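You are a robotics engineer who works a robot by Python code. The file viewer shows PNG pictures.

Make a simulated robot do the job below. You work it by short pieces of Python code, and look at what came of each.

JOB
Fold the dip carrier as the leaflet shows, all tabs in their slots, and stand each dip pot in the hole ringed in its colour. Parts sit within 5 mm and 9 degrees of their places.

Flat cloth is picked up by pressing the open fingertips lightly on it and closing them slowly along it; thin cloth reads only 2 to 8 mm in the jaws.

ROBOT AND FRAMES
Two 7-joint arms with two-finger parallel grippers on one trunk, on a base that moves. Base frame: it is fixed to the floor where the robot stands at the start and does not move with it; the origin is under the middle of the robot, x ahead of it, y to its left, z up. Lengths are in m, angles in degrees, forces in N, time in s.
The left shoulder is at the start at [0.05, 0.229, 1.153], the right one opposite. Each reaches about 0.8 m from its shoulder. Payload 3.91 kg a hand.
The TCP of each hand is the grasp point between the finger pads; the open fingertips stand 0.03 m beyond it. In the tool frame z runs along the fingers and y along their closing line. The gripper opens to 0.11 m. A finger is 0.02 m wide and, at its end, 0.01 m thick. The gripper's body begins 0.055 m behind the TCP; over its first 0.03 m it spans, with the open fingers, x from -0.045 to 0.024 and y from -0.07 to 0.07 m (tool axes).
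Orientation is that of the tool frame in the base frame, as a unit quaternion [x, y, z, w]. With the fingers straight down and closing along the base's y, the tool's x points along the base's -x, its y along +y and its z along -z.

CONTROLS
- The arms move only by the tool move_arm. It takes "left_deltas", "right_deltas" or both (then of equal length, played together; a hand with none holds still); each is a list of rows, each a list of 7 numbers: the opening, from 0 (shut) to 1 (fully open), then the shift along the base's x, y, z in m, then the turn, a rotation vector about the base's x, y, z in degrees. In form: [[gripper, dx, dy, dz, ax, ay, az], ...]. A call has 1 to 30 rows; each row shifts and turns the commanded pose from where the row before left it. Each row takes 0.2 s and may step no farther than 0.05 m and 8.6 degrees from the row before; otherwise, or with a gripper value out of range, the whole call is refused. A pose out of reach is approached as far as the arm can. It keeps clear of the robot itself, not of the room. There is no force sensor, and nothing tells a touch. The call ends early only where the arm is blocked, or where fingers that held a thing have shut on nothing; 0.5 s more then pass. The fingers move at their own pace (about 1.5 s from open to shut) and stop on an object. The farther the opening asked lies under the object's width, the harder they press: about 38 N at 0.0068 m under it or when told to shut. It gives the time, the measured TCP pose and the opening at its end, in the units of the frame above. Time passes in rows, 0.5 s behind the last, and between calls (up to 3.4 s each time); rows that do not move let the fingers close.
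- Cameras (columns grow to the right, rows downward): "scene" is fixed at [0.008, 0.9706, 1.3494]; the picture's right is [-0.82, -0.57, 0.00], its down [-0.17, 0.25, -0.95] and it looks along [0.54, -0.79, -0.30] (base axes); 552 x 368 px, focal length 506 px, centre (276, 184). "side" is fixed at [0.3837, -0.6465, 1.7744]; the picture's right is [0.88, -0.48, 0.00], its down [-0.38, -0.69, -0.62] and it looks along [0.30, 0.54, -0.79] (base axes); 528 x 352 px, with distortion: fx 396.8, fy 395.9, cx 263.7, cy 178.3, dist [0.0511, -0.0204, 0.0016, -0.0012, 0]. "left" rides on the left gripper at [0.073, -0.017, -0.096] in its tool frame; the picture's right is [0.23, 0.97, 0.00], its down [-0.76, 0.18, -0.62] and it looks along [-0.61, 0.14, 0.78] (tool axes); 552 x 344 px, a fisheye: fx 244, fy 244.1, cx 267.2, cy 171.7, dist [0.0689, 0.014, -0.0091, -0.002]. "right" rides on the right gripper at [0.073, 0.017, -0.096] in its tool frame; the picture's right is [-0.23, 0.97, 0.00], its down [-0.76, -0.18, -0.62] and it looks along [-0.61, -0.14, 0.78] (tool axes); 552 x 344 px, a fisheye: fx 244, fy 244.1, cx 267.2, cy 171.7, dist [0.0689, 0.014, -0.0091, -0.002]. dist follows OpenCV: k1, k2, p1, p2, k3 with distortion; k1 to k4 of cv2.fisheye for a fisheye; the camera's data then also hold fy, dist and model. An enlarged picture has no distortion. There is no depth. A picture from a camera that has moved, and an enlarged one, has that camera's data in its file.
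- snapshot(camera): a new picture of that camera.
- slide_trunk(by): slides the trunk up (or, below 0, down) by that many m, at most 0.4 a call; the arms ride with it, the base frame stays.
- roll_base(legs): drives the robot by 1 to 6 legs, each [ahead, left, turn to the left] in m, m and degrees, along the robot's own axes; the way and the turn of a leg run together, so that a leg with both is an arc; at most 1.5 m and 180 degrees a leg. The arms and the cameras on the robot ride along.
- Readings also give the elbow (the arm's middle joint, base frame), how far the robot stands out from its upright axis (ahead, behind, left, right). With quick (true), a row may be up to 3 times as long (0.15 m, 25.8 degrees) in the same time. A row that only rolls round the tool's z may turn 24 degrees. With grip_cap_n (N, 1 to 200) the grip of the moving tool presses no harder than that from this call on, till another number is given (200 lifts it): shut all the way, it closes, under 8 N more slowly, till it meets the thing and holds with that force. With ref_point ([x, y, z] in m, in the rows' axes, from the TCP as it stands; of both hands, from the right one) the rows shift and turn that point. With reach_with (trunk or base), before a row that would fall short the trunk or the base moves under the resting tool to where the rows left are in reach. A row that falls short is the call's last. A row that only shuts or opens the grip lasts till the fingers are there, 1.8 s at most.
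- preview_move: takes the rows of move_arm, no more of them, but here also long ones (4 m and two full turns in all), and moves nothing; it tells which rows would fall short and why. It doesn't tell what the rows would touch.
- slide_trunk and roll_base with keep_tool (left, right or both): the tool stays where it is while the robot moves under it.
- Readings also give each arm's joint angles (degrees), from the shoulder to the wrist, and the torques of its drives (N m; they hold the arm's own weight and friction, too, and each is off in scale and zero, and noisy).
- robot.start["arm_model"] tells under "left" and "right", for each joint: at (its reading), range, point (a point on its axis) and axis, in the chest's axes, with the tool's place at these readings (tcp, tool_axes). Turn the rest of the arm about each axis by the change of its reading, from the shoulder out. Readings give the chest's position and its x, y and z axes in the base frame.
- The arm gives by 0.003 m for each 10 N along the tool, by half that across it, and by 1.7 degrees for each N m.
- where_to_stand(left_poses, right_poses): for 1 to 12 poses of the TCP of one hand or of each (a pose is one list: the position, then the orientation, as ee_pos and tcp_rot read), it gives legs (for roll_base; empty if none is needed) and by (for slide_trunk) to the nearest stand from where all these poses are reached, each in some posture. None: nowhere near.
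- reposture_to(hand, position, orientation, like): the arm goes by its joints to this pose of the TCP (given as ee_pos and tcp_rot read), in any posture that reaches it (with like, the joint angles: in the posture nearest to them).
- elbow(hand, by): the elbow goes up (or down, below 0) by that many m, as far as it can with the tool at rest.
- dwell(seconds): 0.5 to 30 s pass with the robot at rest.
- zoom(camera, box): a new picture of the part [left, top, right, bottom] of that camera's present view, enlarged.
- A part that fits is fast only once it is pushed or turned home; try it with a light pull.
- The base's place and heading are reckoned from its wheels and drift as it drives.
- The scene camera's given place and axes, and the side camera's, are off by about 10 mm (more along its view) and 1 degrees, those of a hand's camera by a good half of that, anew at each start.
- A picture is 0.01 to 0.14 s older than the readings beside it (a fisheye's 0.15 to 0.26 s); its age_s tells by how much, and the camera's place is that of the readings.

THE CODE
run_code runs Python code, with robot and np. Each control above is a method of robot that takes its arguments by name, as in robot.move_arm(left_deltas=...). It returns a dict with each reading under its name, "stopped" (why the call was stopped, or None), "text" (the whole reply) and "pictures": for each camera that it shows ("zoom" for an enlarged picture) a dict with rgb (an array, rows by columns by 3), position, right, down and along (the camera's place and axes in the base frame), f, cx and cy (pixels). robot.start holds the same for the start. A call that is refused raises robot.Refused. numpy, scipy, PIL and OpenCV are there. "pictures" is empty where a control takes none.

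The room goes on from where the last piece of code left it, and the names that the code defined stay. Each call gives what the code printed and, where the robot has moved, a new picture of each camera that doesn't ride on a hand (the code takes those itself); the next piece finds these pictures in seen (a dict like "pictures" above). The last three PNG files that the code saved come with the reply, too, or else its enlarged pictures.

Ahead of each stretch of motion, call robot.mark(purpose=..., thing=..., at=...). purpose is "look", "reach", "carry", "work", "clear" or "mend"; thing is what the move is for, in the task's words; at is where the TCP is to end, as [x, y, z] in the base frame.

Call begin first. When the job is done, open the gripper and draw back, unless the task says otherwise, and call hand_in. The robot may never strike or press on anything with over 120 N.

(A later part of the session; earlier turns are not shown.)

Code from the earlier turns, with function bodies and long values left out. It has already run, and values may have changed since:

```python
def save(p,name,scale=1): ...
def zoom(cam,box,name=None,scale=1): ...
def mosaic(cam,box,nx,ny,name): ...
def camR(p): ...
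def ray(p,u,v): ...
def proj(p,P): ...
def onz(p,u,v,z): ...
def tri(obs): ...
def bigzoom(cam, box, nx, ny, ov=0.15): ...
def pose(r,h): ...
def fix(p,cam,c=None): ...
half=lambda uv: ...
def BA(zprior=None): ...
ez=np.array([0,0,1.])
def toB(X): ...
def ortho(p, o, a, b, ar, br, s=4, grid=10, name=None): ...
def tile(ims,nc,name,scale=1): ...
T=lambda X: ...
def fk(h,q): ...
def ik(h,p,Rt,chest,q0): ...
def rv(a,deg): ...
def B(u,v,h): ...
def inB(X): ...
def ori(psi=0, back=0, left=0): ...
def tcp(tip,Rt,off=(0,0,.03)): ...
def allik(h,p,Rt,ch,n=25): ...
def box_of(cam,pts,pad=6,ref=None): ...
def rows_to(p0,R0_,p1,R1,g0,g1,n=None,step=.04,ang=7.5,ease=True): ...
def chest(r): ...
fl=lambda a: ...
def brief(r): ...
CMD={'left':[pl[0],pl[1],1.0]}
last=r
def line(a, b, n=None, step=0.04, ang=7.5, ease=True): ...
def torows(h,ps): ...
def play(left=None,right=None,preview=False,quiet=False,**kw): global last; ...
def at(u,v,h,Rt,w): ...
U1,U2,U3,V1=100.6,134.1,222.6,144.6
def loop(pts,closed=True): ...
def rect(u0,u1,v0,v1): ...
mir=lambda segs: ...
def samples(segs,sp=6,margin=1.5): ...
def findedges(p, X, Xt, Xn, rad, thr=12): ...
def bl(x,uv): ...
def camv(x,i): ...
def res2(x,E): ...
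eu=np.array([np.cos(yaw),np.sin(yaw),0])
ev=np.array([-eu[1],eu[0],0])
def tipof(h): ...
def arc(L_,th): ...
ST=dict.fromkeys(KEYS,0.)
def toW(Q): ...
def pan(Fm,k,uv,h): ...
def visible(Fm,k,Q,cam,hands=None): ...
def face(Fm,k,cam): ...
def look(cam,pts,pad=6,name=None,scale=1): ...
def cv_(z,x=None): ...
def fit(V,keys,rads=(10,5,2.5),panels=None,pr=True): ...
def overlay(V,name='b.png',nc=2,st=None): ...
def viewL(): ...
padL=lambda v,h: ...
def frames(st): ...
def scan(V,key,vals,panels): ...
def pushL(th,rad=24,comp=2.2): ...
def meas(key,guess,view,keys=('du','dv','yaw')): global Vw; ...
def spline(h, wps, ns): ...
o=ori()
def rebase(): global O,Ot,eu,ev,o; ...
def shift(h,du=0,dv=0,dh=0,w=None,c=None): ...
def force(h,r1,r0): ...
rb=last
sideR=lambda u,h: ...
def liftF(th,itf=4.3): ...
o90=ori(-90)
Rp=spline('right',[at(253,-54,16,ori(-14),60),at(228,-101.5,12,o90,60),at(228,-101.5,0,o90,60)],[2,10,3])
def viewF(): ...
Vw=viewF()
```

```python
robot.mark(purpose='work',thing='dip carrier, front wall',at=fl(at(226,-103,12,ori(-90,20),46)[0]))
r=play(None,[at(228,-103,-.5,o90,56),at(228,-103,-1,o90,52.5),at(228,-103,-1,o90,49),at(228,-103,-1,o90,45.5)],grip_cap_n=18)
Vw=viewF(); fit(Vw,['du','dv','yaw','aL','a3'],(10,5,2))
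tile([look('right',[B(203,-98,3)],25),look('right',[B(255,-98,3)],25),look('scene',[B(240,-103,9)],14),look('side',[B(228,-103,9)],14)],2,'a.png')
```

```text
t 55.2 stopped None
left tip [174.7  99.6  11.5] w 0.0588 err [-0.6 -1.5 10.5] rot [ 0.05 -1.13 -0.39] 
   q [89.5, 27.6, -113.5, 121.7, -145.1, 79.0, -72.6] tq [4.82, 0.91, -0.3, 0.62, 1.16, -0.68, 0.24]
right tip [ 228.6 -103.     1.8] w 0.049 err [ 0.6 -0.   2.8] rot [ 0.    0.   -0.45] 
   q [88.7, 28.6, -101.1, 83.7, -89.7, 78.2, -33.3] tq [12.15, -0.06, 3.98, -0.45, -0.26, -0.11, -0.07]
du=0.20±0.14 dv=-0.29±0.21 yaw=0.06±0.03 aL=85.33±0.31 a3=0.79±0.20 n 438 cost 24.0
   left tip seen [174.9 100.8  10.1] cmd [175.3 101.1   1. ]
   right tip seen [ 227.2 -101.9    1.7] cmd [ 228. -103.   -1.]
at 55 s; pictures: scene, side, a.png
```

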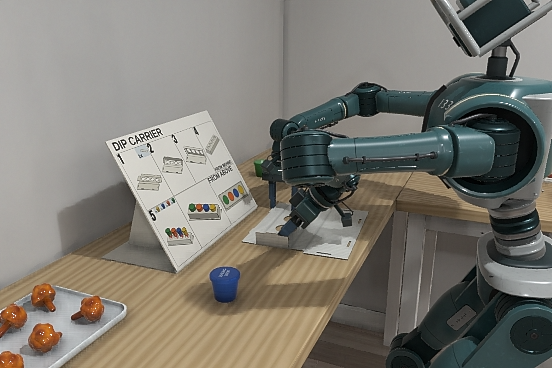

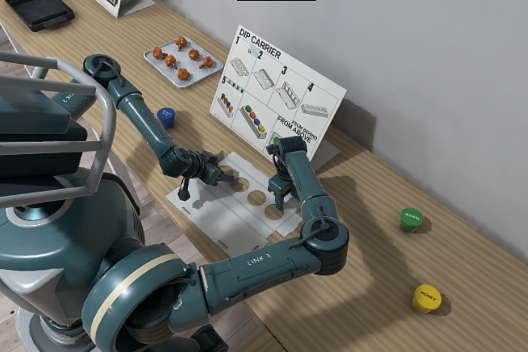

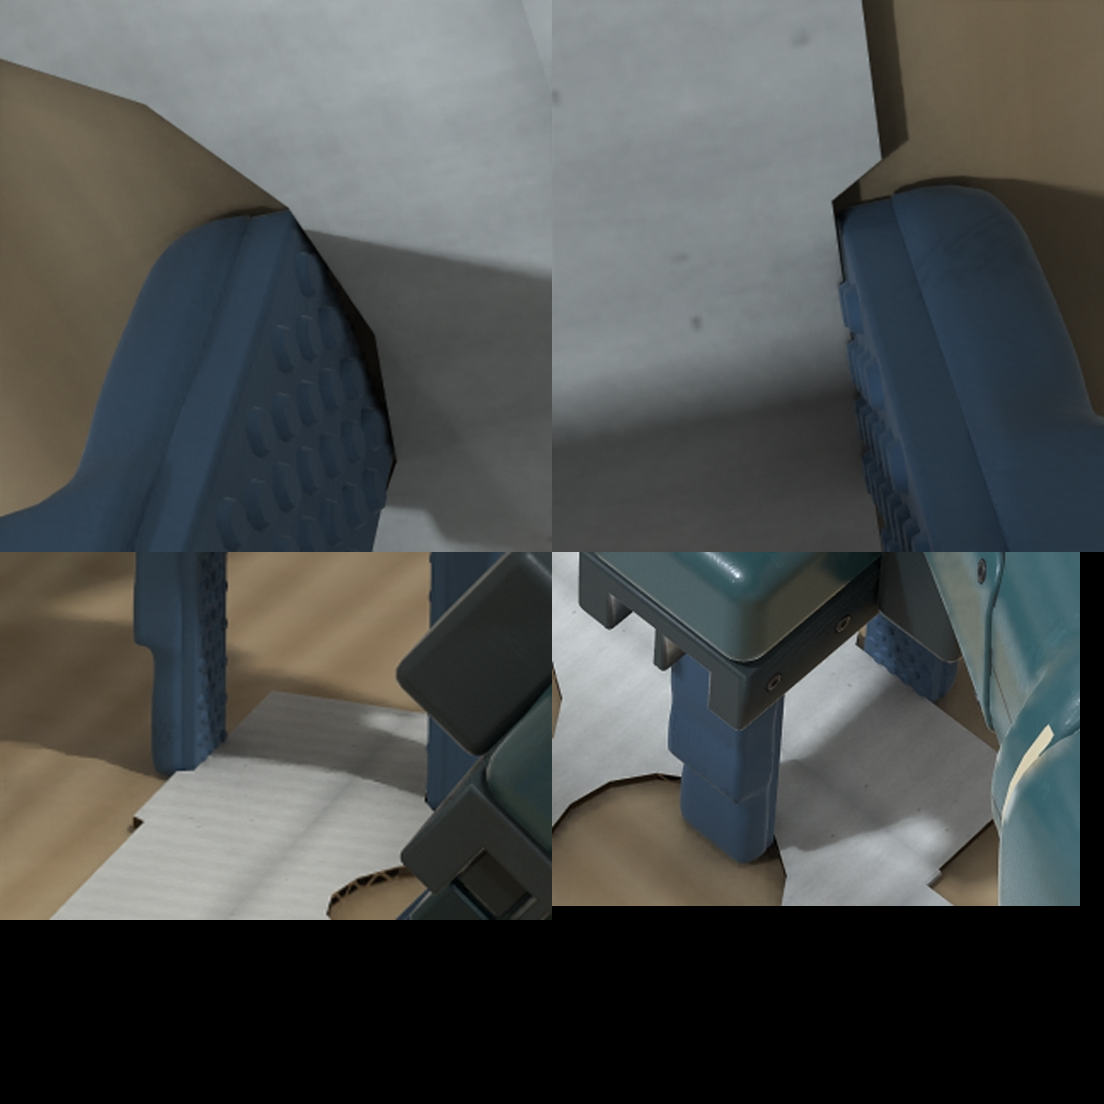

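```python
def rollP(phi,w,wr):
    t=np.radians(phi); d=7.5+wr/2
    return at(196+d*np.cos(t),-103,-1+min(phi,4)*.25+d*np.sin(t),ori(-90,phi),w)
Lhold=list(CMD['left'])
r=play(line(CMD['left'],shift('left',dh=6.5),n=2),[rollP(1,45.5,49),rollP(3.5,45.5,49),rollP(7,45.5,48.9),rollP(10.5,45.5,48.6),rollP(14,45.5,48.3)])
Vw=viewF(); scan(Vw,'a3',np.arange(0,30,1.5),['front']); fit(Vw,['du','dv','yaw','aL','a3','a2'],(10,5,2))
tile([look('right',[B(203,-98,3)],25),look('right',[B(252,-98,14)],25),look('scene',[B(240,-103,12)],14),look('side',[B(228,-103,9)],14)],2,'a.png')
```

```text
time: 57.1
left_ee_pos: [0.6294, 0.0518, 0.892]
left_tcp_rot: [-0.145, 0.927, 0.053, 0.342]
left_grip_width: 0.059
left_joint angles: [89.6, 27.8, -113.4, 121.6, -144.4, 78.7, -72.7]
left_joint torques: [11.14, 1.38, 5.39, 1.15, -0.62, 0.08, 0.0]
left_elbow: [0.4347, 0.2838, 1.1451]
right_ee_pos: [0.7508, -0.1243, 0.8967]
right_tcp_rot: [0.59, 0.799, 0.097, 0.071]
right_grip_width: 0.0448
right_joint angles: [91.3, 33.5, -104.6, 98.6, -104.3, 71.0, -20.0]
right_joint torques: [12.78, -1.27, 5.35, -0.13, -0.31, -0.25, -0.02]
right_elbow: [0.6529, -0.4226, 1.1549]
left joints allow a turn about the tool's z of: [130.0, -280.0]
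right joints allow a turn about the tool's z of: [200.0, -150.0]
trunk travel left (down, up): [-0.373, 0.13]
robot x, y, heading: [0.2302, -0.1589, 18.1]
stands out: [0.547, 0.295, 0.423, 0.45]
chest position: [0.2305, -0.1585, 1.1527]
chest axes: [[0.9498, 0.3129, 0.0003], [-0.3129, 0.9498, 0.0], [-0.0003, -0.0001, 1.0]]
stopped in row 5 (right hand): the held thing left the tool; the commanded pose is now the measured one
t 57.1 stopped stopped in row 5 (right hand): the held thing left the tool; the commanded pose is now the measured one
left tip [174.4 101.9  10.9] w 0.059 err [-0.9  0.8  3.4] rot [-0.05 -0.49 -0.22] 
   q [89.6, 27.8, -113.4, 121.6, -144.4, 78.7, -72.7] tq [11.14, 1.38, 5.39, 1.15, -0.62, 0.08, 0.0]
right tip [ 226.6 -102.3    9.3] w 0.0448 err [-0.1  0.7  1.6] rot [0.06 0.2  0.09] 
   q [91.3, 33.5, -104.6, 98.6, -104.3, 71.0, -20.0] tq [12.78, -1.27, 5.35, -0.13, -0.31, -0.25, -0.02]
du=1.73±0.15 dv=-3.17±0.26 yaw=0.79±0.04 aL=84.42±0.35 a3=-0.63±0.40 a2=-0.14±0.11 n 419 cost 33.3
   left tip seen [175.7 101.6   9. ] cmd [175.3 101.1   7.5]
   right tip seen [ 225.8 -102.4    7.8] cmd [ 226.7 -103.     7.7]
at 57 s; pictures: scene, side, a.png
```

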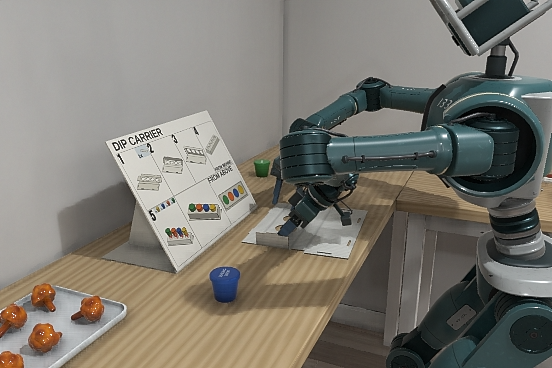

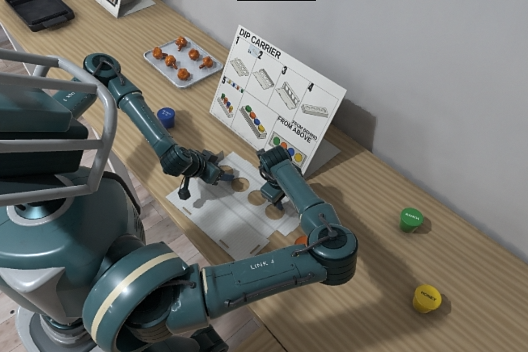

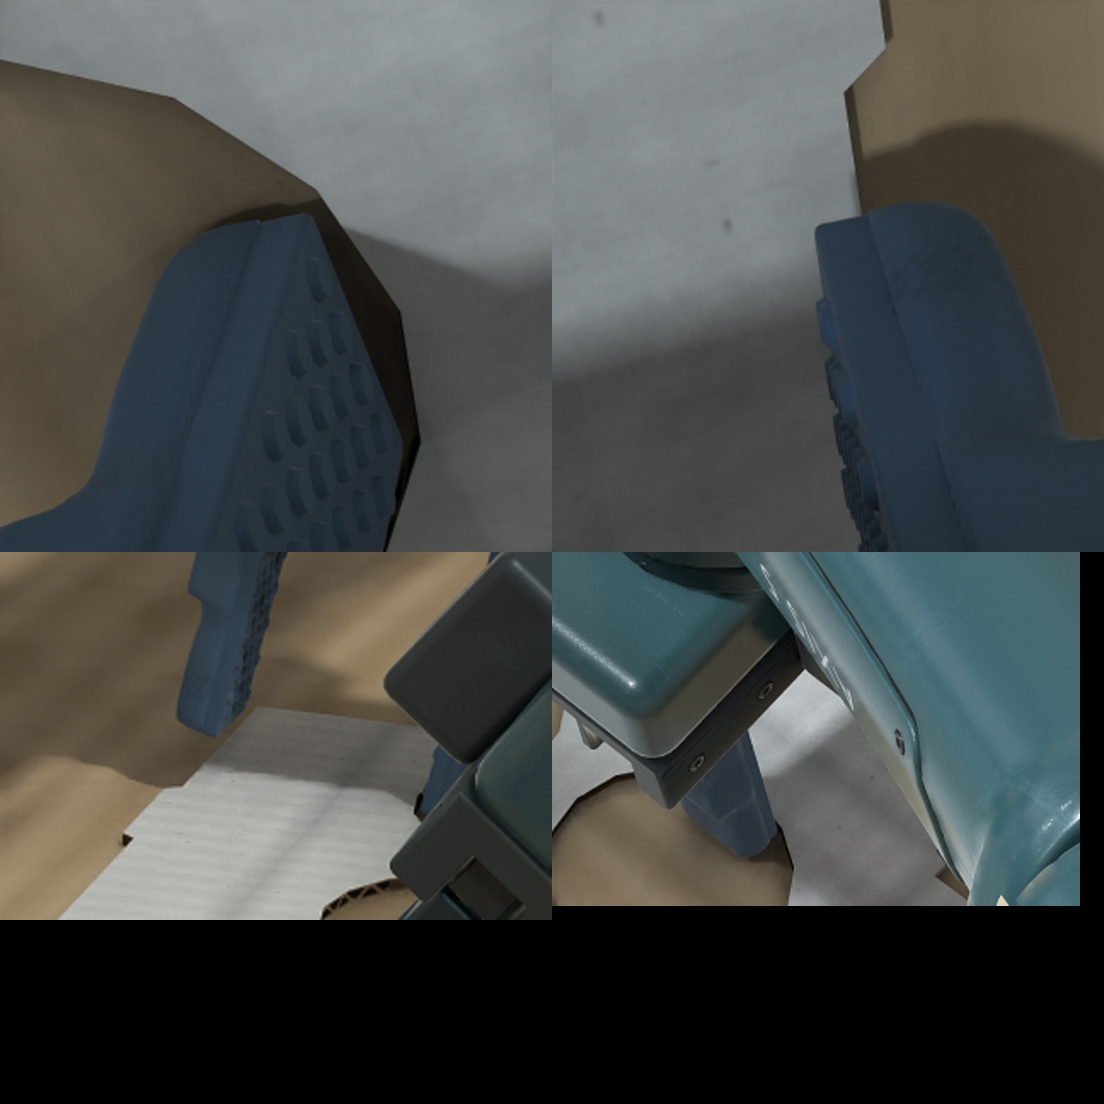

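```python
ST['a2']=0.; ST['a3']=0.; rebase()
def resync(*hs):
    for h in hs: p,Rm=pose(last,h); CMD[h]=[p,Rm,CMD[h][2]]
resync('left','right')
oP=ori(0,40,5)
robot.mark(purpose='reach',thing='dip carrier, left end flap',at=fl(at(181,145.8,16,oP,0)[0]))
Lp=spline('left',[at(174,99,20,ori(0,40),59),at(170,104,49,ori(0,40),59),at(170,140,50,oP,22),at(181,145.8,16,oP,22)],[2,3,3,4])
Rp=line(CMD['right'],at(229.6,-102.4,9,ori(-90,8),63),n=4)
r=play(Lp,Rp)
def viewF():
    return [look('right',[B(170,-150,3),B(262,-150,3),B(262,-40,3),B(170,-40,3),B(225,-60,36),B(262,-60,25)],0),look('left',[B(140,160,3),B(262,160,3),B(262,70,3),B(140,70,3),B(222,150,36),B(140,150,36)],0),look('scene',[B(205,125,10)],30),look('side',[B(185,10,10)],28),look('scene',[B(60,120,3)],30),look('scene',[B(215,-90,10)],28),look('side',[B(50,-20,3)],30)]
Vw=viewF(); ST['aL']=89; fit(Vw,['du','dv','yaw','aL','a3'],(10,5,2)); overlay(Vw[:4])
```

```text
t 60.8 stopped None
left tip [180.9 145.1  14.7] w 0.022 err [-0.1 -0.7 -1.3] rot [-0.01 -0.02 -0.13] 
   q [89.6, 40.2, -113.2, 125.3, -147.1, 70.2, -76.3] tq [10.96, 0.9, 5.34, 1.84, -0.66, 0.02, 0.0]
right tip [ 228.5 -103.4   10.1] w 0.0629 err [-1.1 -1.   1.1] rot [ 0.03 -0.21 -0.04] 
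   q [90.8, 31.5, -103.1, 92.0, -97.2, 73.4, -27.2] tq [13.42, 0.09, 5.63, -0.22, -0.11, -0.19, -0.07]
du=-0.17±0.12 dv=0.98±0.18 yaw=-0.04±0.03 aL=87.44±0.37 a3=1.05±0.22 n 503 cost 28.6
   left tip seen [181.7 145.7  13.4] cmd [181.  145.8  16. ]
   right tip seen [ 228.6 -102.5    8.7] cmd [ 229.6 -102.4    9. ]
at 61 s; pictures: scene, side, b.png
```

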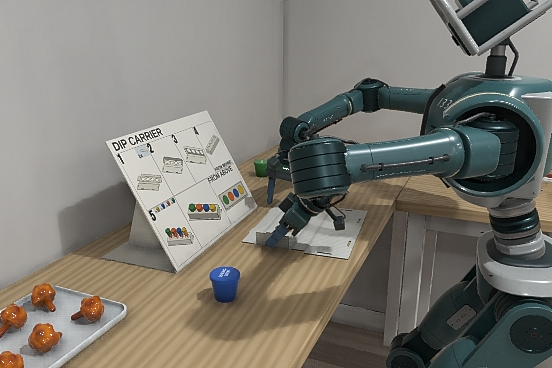

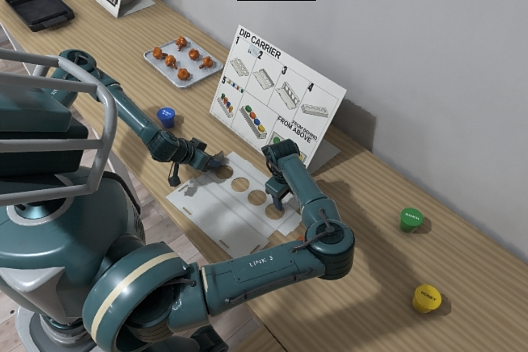

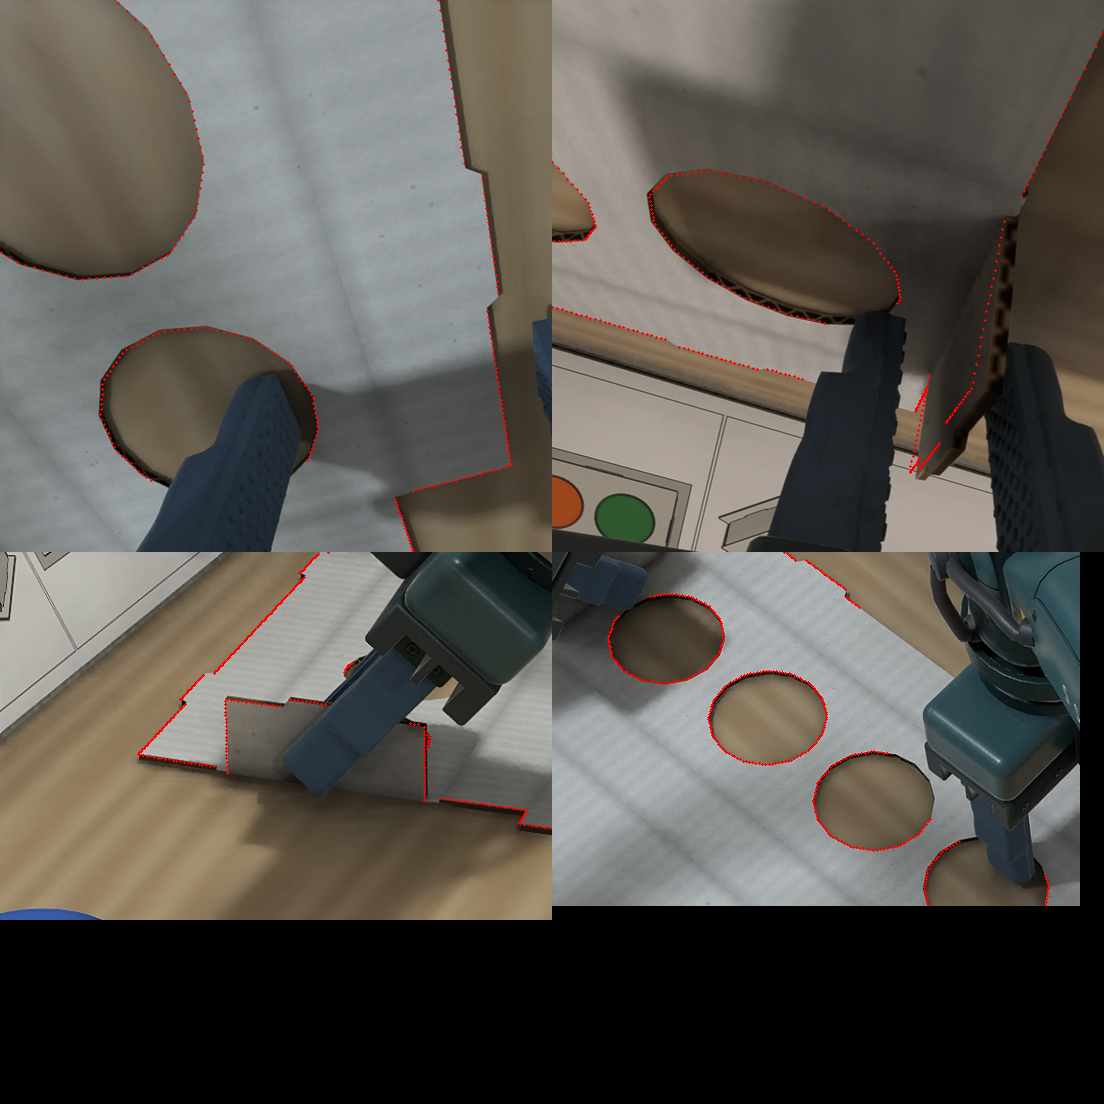

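```python
rebase()
def rigid(c,piv,ang,du=0,dh=0,w=None):
    Rm=rv(ev,-ang); p=B(piv[0],0,piv[1]); return [p+Rm.apply(c[0]-p)+(eu*du+ez*dh)/1000,Rm*c[1],c[2] if w is None else w/110]
robot.mark(purpose='work',thing='dip carrier, front wall',at=fl(at(181,145.8,27,oP,0)[0]))
Lg=shift('left',dv=.9,w=0)
r=play([shift('left',dv=.9,w=8),Lg,Lg]+[rigid(Lg,(175,1.5),8*s,-.4*s,11*s) for s in(.12,.38,.68,.9,1)],None,grip_cap_n=30)
Vw=viewF(); ST.update(pitch=2.,a1=3.,a2=3.,aL=85.,a3=0.)
ALL=['du','dv','yaw','dz','pitch','roll','a1','a2','a3','aL']
fit(Vw,ALL,(14,10,5,2)); overlay([Vw[i] for i in(0,2,3,5)])
Fm=frames(ST); print(pan(Fm,'top',[(203.5,-102.4),(U3,-102.4)],1.5),pan(Fm,'front',[(254.5,-102.4)],1.5))
```

```text
t 63.1 stopped None
left tip [178.3 145.2  26.9] w 0.0021 err [-0.2 -0.7 -0.8] rot [-0.07  0.12  0.06] 
   q [87.6, 40.6, -114.5, 129.2, -158.8, 75.1, -71.3] tq [10.34, 0.34, 5.14, 2.01, -0.78, 0.06, -0.04]
right tip [ 230.9 -104.     8.9] w 0.0629 err [ 1.  -0.8 -0.1] rot [ 0.03 -0.21 -0.04] 
   q [90.7, 31.5, -103.1, 91.9, -97.2, 73.3, -27.3] tq [13.84, -0.56, 5.69, 0.14, -0.09, -0.1, -0.03]
du=-0.60±0.14 dv=-0.72±0.18 yaw=0.02±0.04 dz=0.51±0.29 pitch=0.44±0.16 roll=-0.13±0.08 a1=5.65±0.56 a2=2.31±0.53 a3=-0.79±0.53 aL=88.06±0.59 n 473 cost 20.9
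   left tip seen [179.  145.5  25.1] cmd [178.6 145.9  27.7]
   right tip seen [ 230.1 -103.4    8.4] cmd [ 229.9 -103.2    9. ]
[[ 201.97851185 -103.0213644    16.70362235]
 [ 220.87364809 -103.00951098   19.49354814]] [[ 252.49262115 -102.99069368   23.71849649]]
at 63 s; pictures: scene, side, b.png
```

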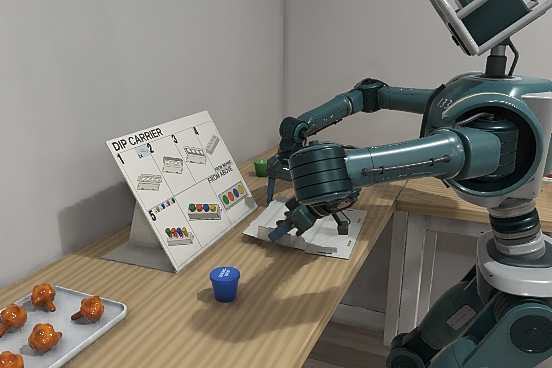

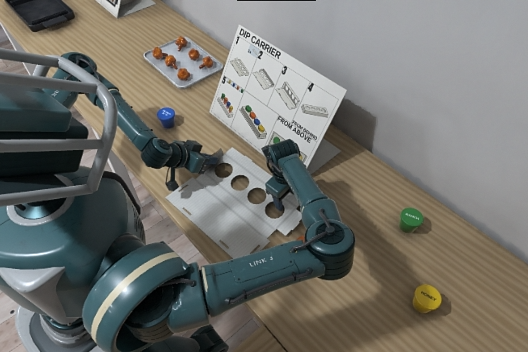

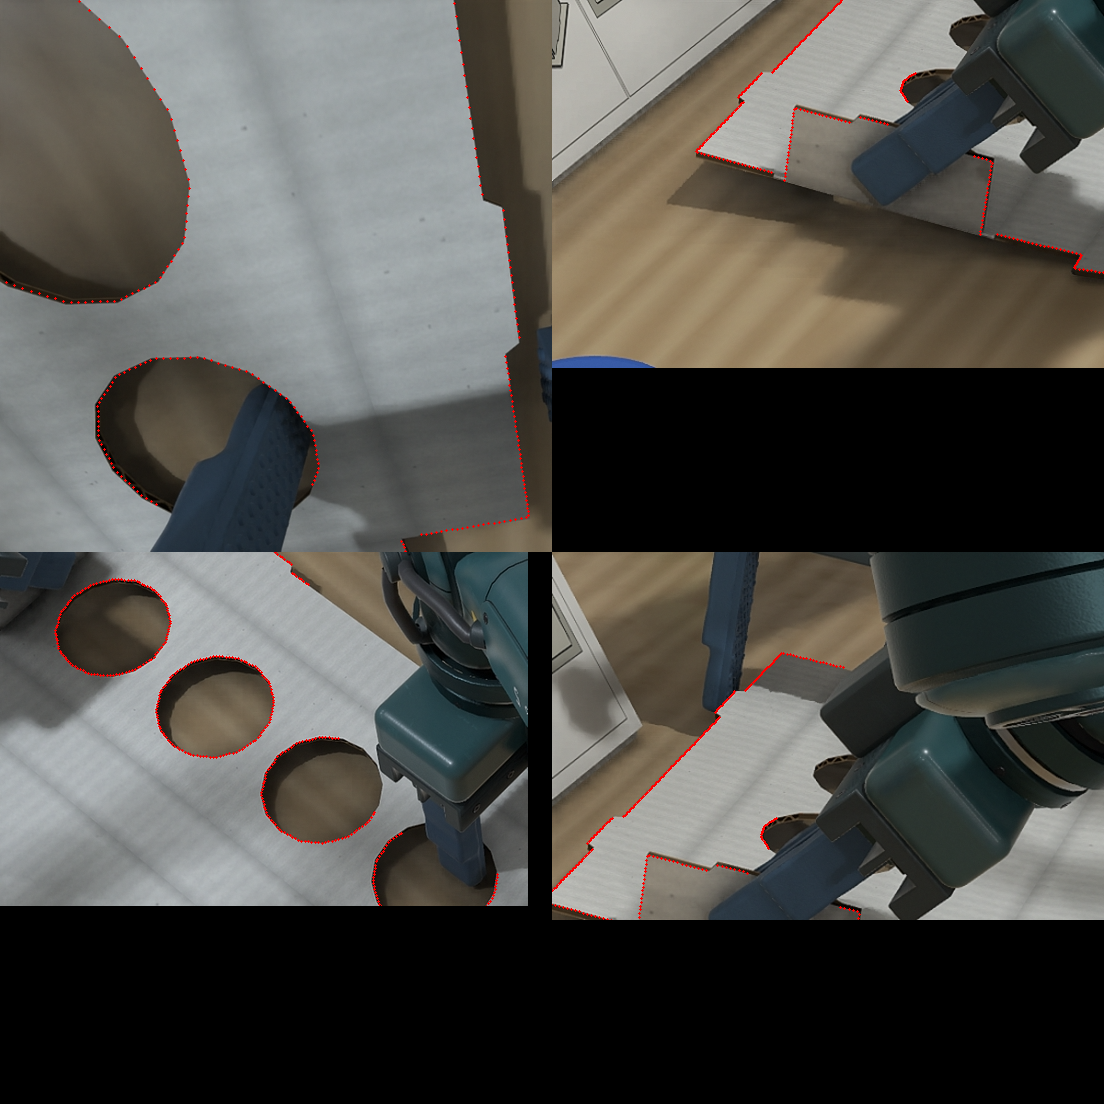

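```python
I0=np.array([202.,16.7]); pit=8.4
def pinchF(th,w,s=8.5):
    t=np.radians(th); E=np.array([19.1+31.9*np.cos(t),31.9*np.sin(t)]); ph=np.arctan2(E[1],E[0])+np.radians(pit)
    e=np.array([np.cos(ph),np.sin(ph)]); z=np.array([np.sin(ph),-np.cos(ph)]); c=I0+e*np.linalg.norm(E)/2+z*s
    return at(c[0]-.2,-103,c[1]+.5,ori(-90,np.degrees(ph)),w)
Rp=[pinchF(0,56),pinchF(0,51),pinchF(0,46.5),pinchF(0,46.5)]+[pinchF(t,46.5 if t<33 else 43.3) for t in(3,8,15,23,31,39,46,50)]
r=play(None,Rp,grip_cap_n=15)
Vw=viewF(); scan(Vw,'a3',np.arange(0,70,2),['front']); fit(Vw,ALL,(14,10,5,2)); overlay([Vw[i] for i in(0,2,3,5)])
Fm=frames(ST); print(pan(Fm,'top',[(203.5,-102.4),(U3,-102.4)],1.5),pan(Fm,'front',[(254.5,-102.4)],0))
```

```text
time: 66.4
left_ee_pos: [0.6177, 0.0951, 0.907]
left_tcp_rot: [-0.156, 0.901, 0.02, 0.405]
left_grip_width: 0.0021
left_joint angles: [88.0, 40.8, -114.2, 129.2, -157.9, 74.9, -71.6]
left_joint torques: [10.56, 0.19, 5.0, 1.97, -0.86, 0.23, 0.04]
left_elbow: [0.3801, 0.3301, 1.1348]
right_ee_pos: [0.7413, -0.1274, 0.9075]
right_tcp_rot: [0.553, 0.759, 0.278, 0.201]
right_grip_width: 0.042
right_joint angles: [90.5, 38.7, -110.1, 117.5, -141.4, 70.3, 4.8]
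right_joint torques: [12.34, -0.84, 5.58, 0.67, -0.5, 0.1, -0.09]
right_elbow: [0.6457, -0.4482, 1.1454]
right joints allow a turn about the tool's z of: [210.0, -200.0]
trunk travel left (down, up): [-0.371, 0.132]
robot x, y, heading: [0.2301, -0.1589, 18.1]
stands out: [0.538, 0.295, 0.486, 0.475]
chest position: [0.2311, -0.1593, 1.1511]
chest axes: [[0.9498, 0.3129, 0.0], [-0.3129, 0.9498, -0.0001], [0.0, 0.0001, 1.0]]
stopped in row 12 (right hand): the held thing left the tool; the commanded pose is now the measured one
t 66.4 stopped stopped in row 12 (right hand): the held thing left the tool; the commanded pose is now the measured one
left tip [178.9 144.7  28.6] w 0.0021 err [ 0.3 -1.2  0.9] rot [-0.22  0.41  0.2 ] 
   q [88.0, 40.8, -114.2, 129.2, -157.9, 74.9, -71.6] tq [10.56, 0.19, 5.0, 1.97, -0.86, 0.23, 0.04]
right tip [ 225.9 -102.9   26.3] w 0.042 err [0.8 0.1 0.6] rot [ 0.13 -0.06  0.12] 
   q [90.5, 38.7, -110.1, 117.5, -141.4, 70.3, 4.8] tq [12.34, -0.84, 5.58, 0.67, -0.5, 0.1, -0.09]
du=-0.41±0.14 dv=0.16±0.20 yaw=-0.15±0.04 dz=4.35±0.29 pitch=0.82±0.16 roll=-1.58±0.08 a1=4.78±0.58 a2=2.57±0.55 a3=-0.57±0.50 aL=89.52±0.60 n 418 cost 17.1
   left tip seen [179.8 144.7  27.4] cmd [178.6 145.9  27.7]
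   right tip seen [ 225.3 -102.9   24.7] cmd [ 225.1 -103.    25.7]
[[ 201.88469709 -102.37322244   23.22768291]
 [ 220.7912096  -102.35579015   25.93941316]] [[ 252.60988919 -102.37708883   28.66543131]]
at 66 s; pictures: scene, side, b.png
```

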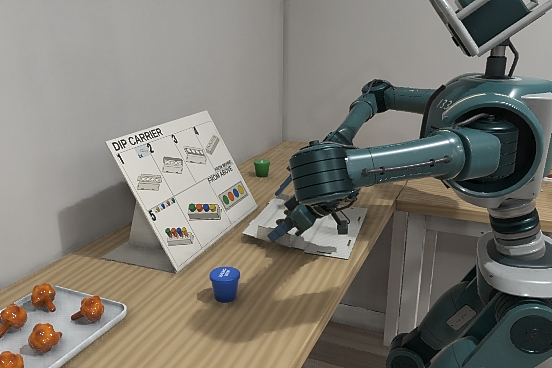

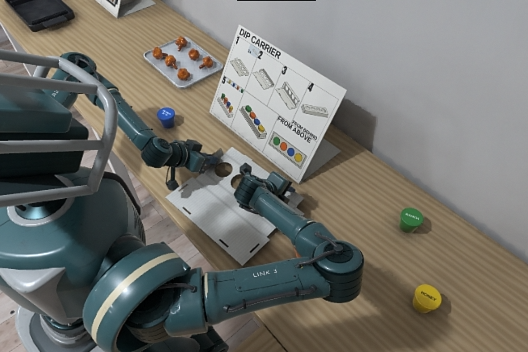

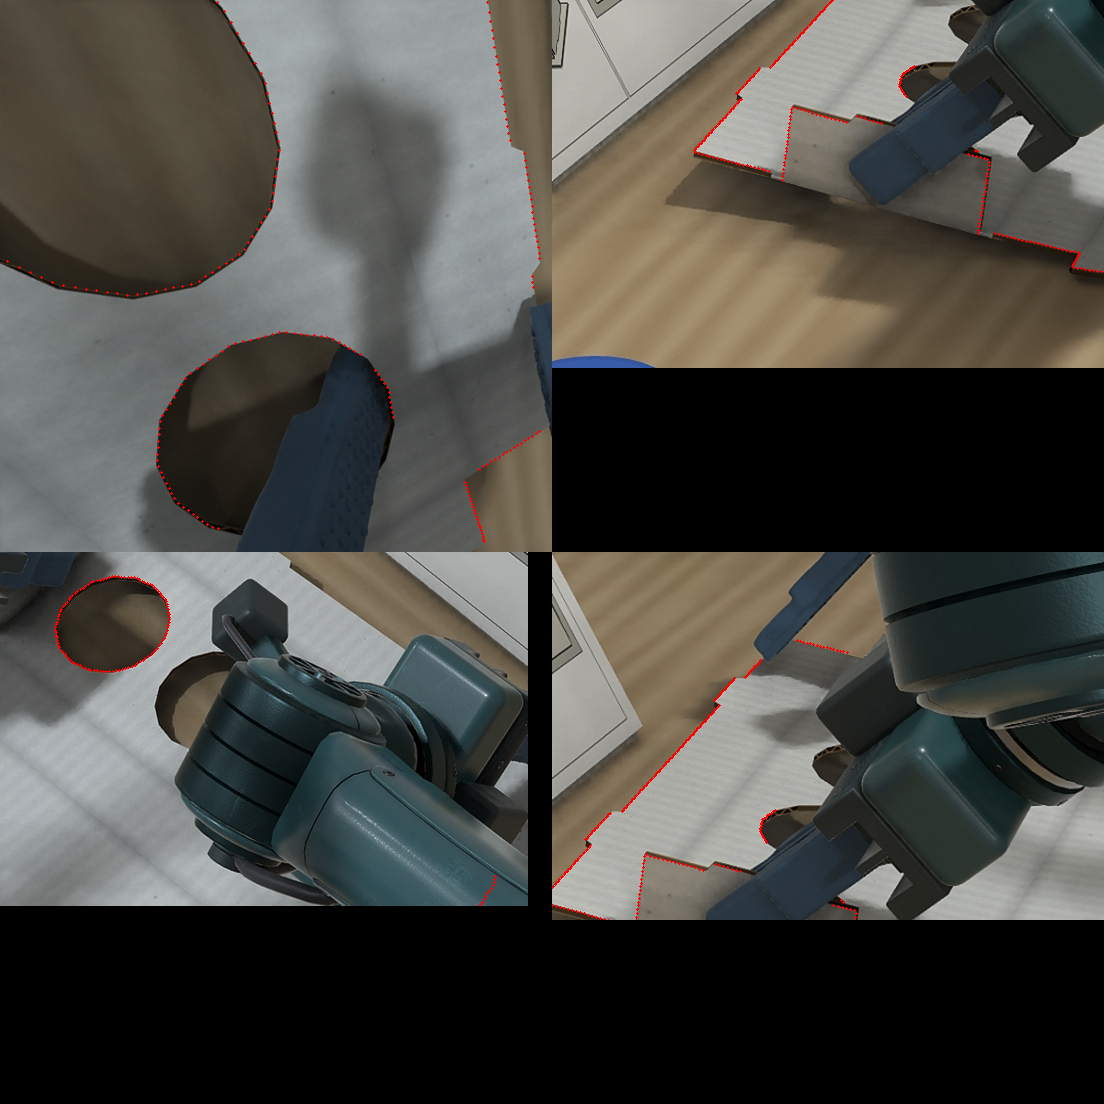

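```python
resync('left','right')
robot.mark(purpose='mend',thing='dip carrier, front wall',at=fl(at(226,-103,10,ori(-90,-12),46)[0]))
I0=np.array([201.2,25.]); pit=10.5
def pinchF(th,gam,w,s=9):
    t=np.radians(th); E=np.array([19.1+31.9*np.cos(t),31.9*np.sin(t)]); ph=np.arctan2(E[1],E[0])+np.radians(pit-gam)
    e=np.array([np.cos(ph),np.sin(ph)]); z=np.array([np.sin(ph),-np.cos(ph)]); c=I0+e*np.linalg.norm(E)*np.cos(np.radians(gam))/2+z*s
    return at(c[0]+.3,-102.8,c[1]+1.,ori(-90,np.degrees(ph)),w)
L0=list(CMD['left'])
Lp=[rigid(L0,(0,0),2.3*s) for s in(.25,.7,1)]
Rp=[at(227.5,-102.8,32,ori(-90,38),61),at(229,-102.8,33,ori(-90,33),61),at(229.5,-102.8,30,ori(-90,26),61)]+[pinchF(0,g,61) for g in(-8,0,8,15,20,22)]
play(Lp,Rp,preview=True)
r=play(Lp,Rp,grip_cap_n=36)
Vw=viewF(); ST.update(dz=0,roll=0,pitch=3.); fit(Vw,ALL,(14,10,5,2)); overlay([Vw[i] for i in(0,2,3,5)])
Fm=frames(ST); print(pan(Fm,'top',[(203.5,-102.4),(U3,-102.4)],1.5),pan(Fm,'front',[(254.5,-102.4)],0))
```

```text
every row is in reach
t 68.5 stopped None
left tip [177.2 146.   34.8] w 0.0021 err [-0.5  1.4 -0.9] rot [ 0.06 -0.16 -0.05] 
   q [87.9, 41.0, -114.4, 130.6, -160.7, 76.7, -70.7] tq [10.4, 1.2, 4.84, 2.02, -0.71, 0.06, -0.08]
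right tip [ 222.5 -102.8   11.6] w 0.061 err [-0.3  0.  -0.8] rot [0.44 0.19 0.1 ] 
   q [88.8, 23.8, -100.4, 71.6, -78.8, 86.9, -43.0] tq [14.6, 0.03, 5.16, 0.22, 0.12, -0.02, -0.09]
du=0.61±0.14 dv=-0.14±0.20 yaw=0.19±0.03 dz=0.34±0.28 pitch=3.46±0.17 roll=-0.07±0.06 a1=4.86±0.63 a2=2.28±0.59 a3=-0.80±0.49 aL=87.93±0.60 n 470 cost 21.5
   left tip seen [177.7 145.9  33.9] cmd [177.6 144.7  35.7]
   right tip seen [ 221.6 -102.    11.4] cmd [ 222.9 -102.8   12.5]
[[ 202.6380753  -101.84441727   25.67527995]
 [ 221.41152167 -101.77781515   29.19142497]] [[ 253.10058652 -101.66797669   33.1475726 ]]
at 69 s; pictures: scene, side, b.png
```

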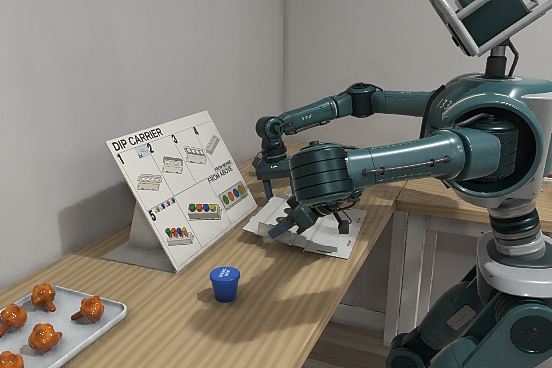

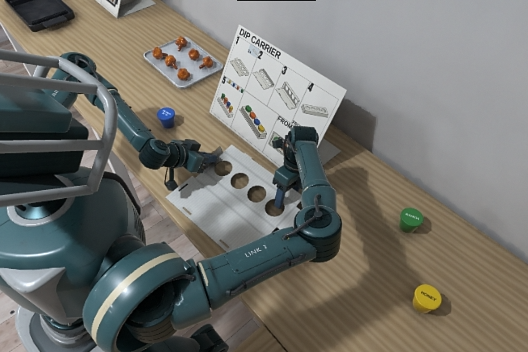

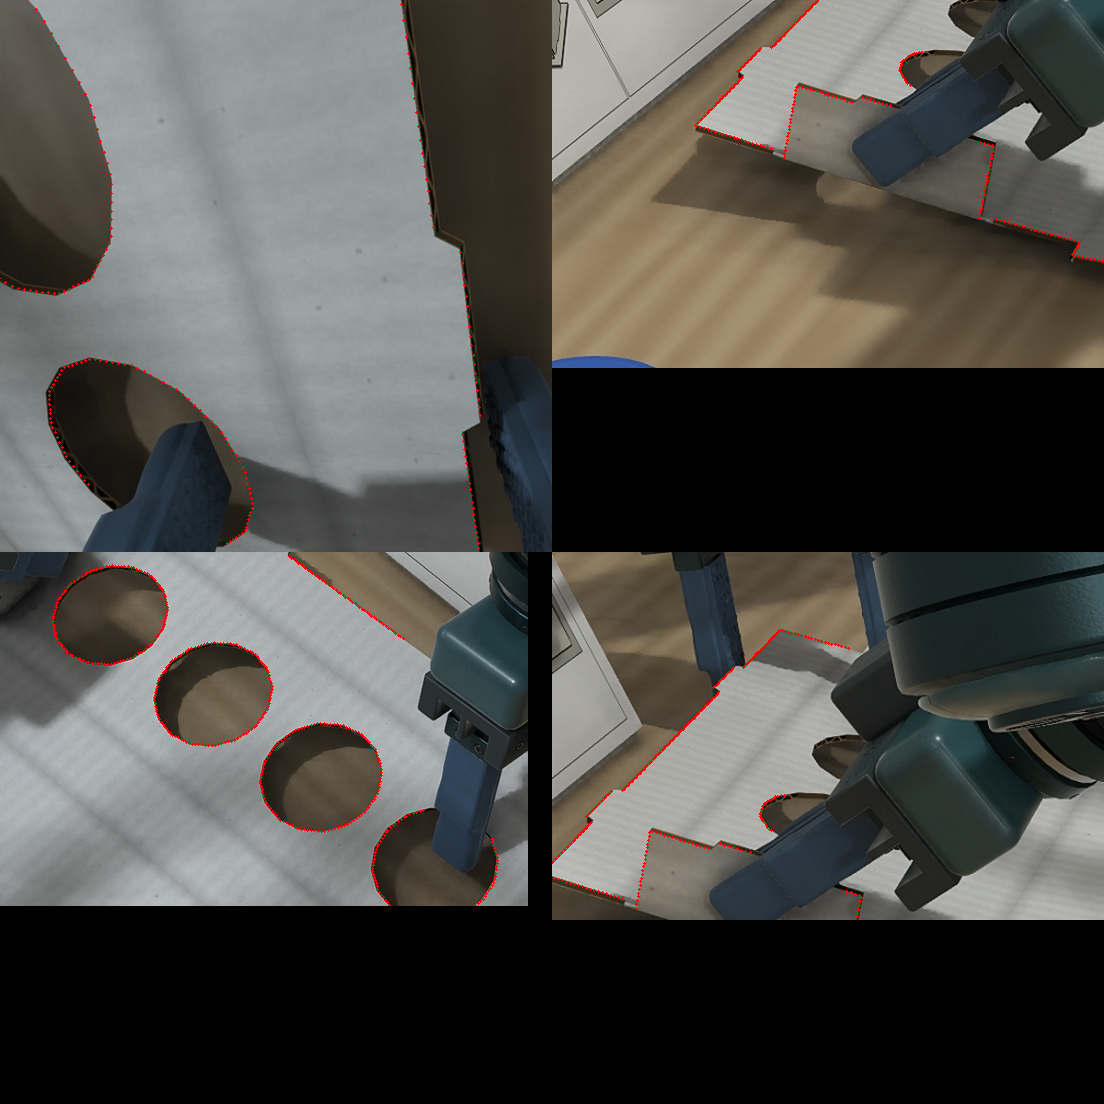

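```python
I0=np.array([203.5,25.5]); rb=last
robot.mark(purpose='work',thing='dip carrier, front wall',at=fl(pinchF(50,5,40)[0]))
def chk(guess=None):
    global Vw
    Vw=viewF()
    if guess is None: scan(Vw,'a3',np.arange(-10,90,2),['front'])
    else: ST['a3']=guess
    fit(Vw,ALL,(14,10,5,2)); Fm=frames(ST)
    print('  I,E',pan(Fm,'top',[(203.5,-102.4)],1.5).round(1),pan(Fm,'front',[(254.5,-102.4)],0).round(1),'top pitch',round(ST['pitch']+ST['a1']+ST['a2'],1),'w',last['right_grip_width'],'F',force('left',last,rb),force('right',last,rb))
r=play(None,[pinchF(0,22,w) for w in(55,50,46,42,42)]); chk()
if not r['stopped'] and ST['a3']>-3:
    r=play(None,[pinchF(t,21,42 if t<10 else 38.8) for t in(3,8,14,20)]); chk()
overlay([Vw[i] for i in(0,2,3,5)])
```

```text
t 70.0 stopped None
left tip [176.7 146.1  34.5] w 0.0021 err [-0.9  1.4 -1.2] rot [-0.18 -0.1   0.21] 
   q [87.8, 41.0, -114.3, 130.6, -160.8, 76.8, -70.4] tq [10.64, 1.73, 5.14, 1.58, -0.88, 0.14, -0.23]
right tip [ 225.  -103.6   12.8] w 0.0468 err [-0.2 -0.8 -0.1] rot [ 0.19  0.2  -0.8 ] 
   q [88.7, 23.4, -100.4, 70.5, -78.6, 87.3, -42.8] tq [14.68, -0.98, 4.92, 0.37, 0.02, 0.26, -0.44]
du=1.69±0.14 dv=-2.11±0.19 yaw=0.80±0.03 dz=0.77±0.29 pitch=2.94±0.18 roll=0.02±0.06 a1=5.45±0.65 a2=2.11±0.60 a3=1.34±0.55 aL=87.27±0.60 n 458 cost 22.0
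   left tip seen [177.2 146.9  32.2] cmd [177.6 144.7  35.7]
   right tip seen [ 225.1 -104.    13. ] cmd [ 225.2 -102.8   13. ]
  I,E [[ 204.9 -101.7   24.9]] [[ 255.2 -101.    33.5]] top pitch 10.5 w 0.0468 F [1.2 0.2 0.1] [-0.7 -0.5  0.2]
t 71.3 stopped None
left tip [176.9 146.3  34.5] w 0.0021 err [-0.8  1.7 -1.3] rot [-0.19 -0.47  0.11] 
   q [87.3, 40.9, -114.7, 130.5, -162.0, 76.8, -70.1] tq [11.58, 0.29, 5.04, 1.51, -0.8, 0.13, -0.19]
right tip [ 226.8 -102.6   19.5] w 0.045 err [-0.7  0.2  1.2] rot [ 0.39  0.75 -0.93] 
   q [91.6, 29.4, -102.7, 85.9, -88.7, 77.3, -32.2] tq [13.51, -1.05, 5.25, 0.5, -0.43, -0.03, -0.62]
du=1.58±0.15 dv=-1.72±0.19 yaw=0.72±0.04 dz=0.74±0.32 pitch=2.68±0.18 roll=0.04±0.08 a1=5.94±0.64 a2=2.24±0.58 a3=23.15±0.54 aL=87.54±0.59 n 469 cost 25.8
   left tip seen [176.8 146.3  33.2] cmd [177.6 144.7  35.7]
   right tip seen [ 225.9 -102.1   19.7] cmd [ 227.6 -102.8   18.3]
  I,E [[ 204.5 -101.6   25. ]] [[ 250.6 -101.    45.2]] top pitch 10.9 w 0.045 F [ 1.3 -0.2  0.1] [ 1.4  0.1 -1.8]
at 71 s; pictures: scene, side, b.png
```

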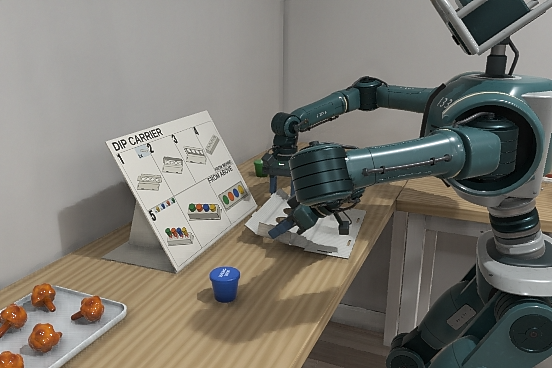

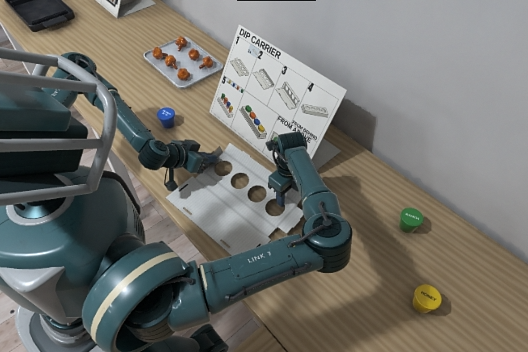

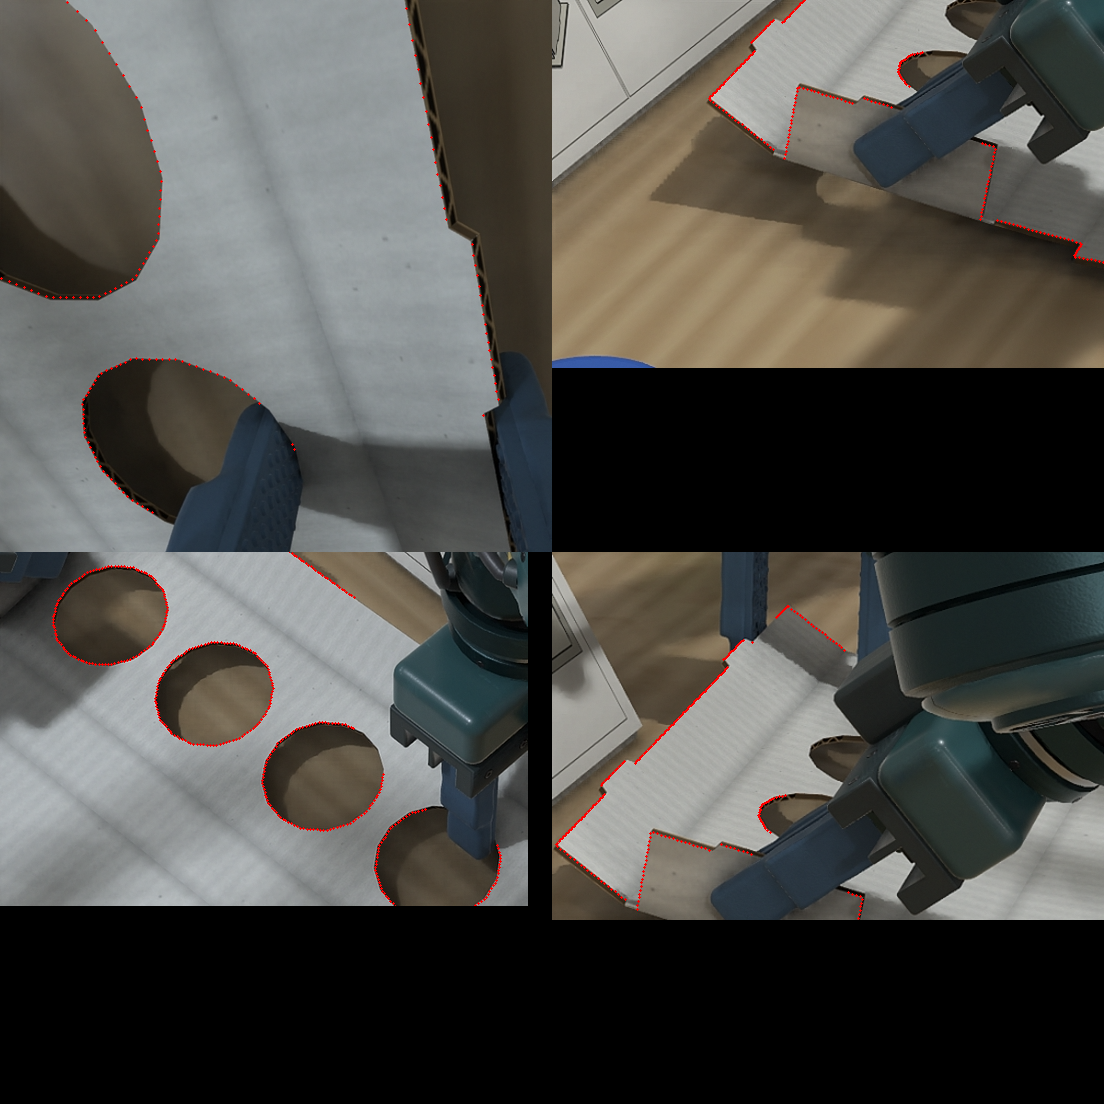

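```python
def stick(th,w):
    t=np.radians(th); E=np.hypot(19.1+31.9*np.cos(t),31.9*np.sin(t)); return pinchF(th,np.degrees(np.arcsin(18/E)),w)
r=play(None,[stick(26,38.8),stick(34,38.8),stick(42,38.8),stick(50,38.8),stick(57,35.6),stick(63,35.6),stick(68,35.6),stick(70,32.4)]); chk()
overlay([Vw[i] for i in(0,2,3,5)])
```

```text
t 73.5 stopped None
left tip [177.3 145.7  34.4] w 0.0021 err [-0.3  1.  -1.4] rot [-0.2  -0.22 -0.05] 
   q [87.5, 40.9, -114.5, 130.3, -161.2, 76.5, -70.3] tq [10.4, 1.04, 4.38, 2.07, -0.83, 0.38, -0.24]
right tip [ 223.8 -102.7   28.5] w 0.0341 err [-1.1  0.1  0.1] rot [ 0.56  0.15 -0.17] 
   q [94.0, 37.4, -109.3, 112.5, -125.2, 67.9, -3.5] tq [12.51, 0.67, 4.87, 0.02, -0.59, 0.43, -0.32]
du=2.37±0.15 dv=-2.79±0.19 yaw=0.87±0.04 dz=0.89±0.29 pitch=2.87±0.16 roll=-0.03±0.08 a1=5.03±0.59 a2=2.70±0.55 a3=79.66±0.20 aL=87.14±0.63 n 444 cost 20.8
   left tip seen [177.6 145.9  32.8] cmd [177.6 144.7  35.7]
   right tip seen [ 223.  -101.8   26.6] cmd [ 224.9 -102.8   28.4]
  I,E [[ 205.7 -102.1   24.9]] [[ 225.8 -101.8   60.3]] top pitch 10.6 w 0.0341 F [-0.6  1.1  0.8] [ 2.7 -1.3 -2. ]
at 73 s; pictures: scene, side, b.png
```

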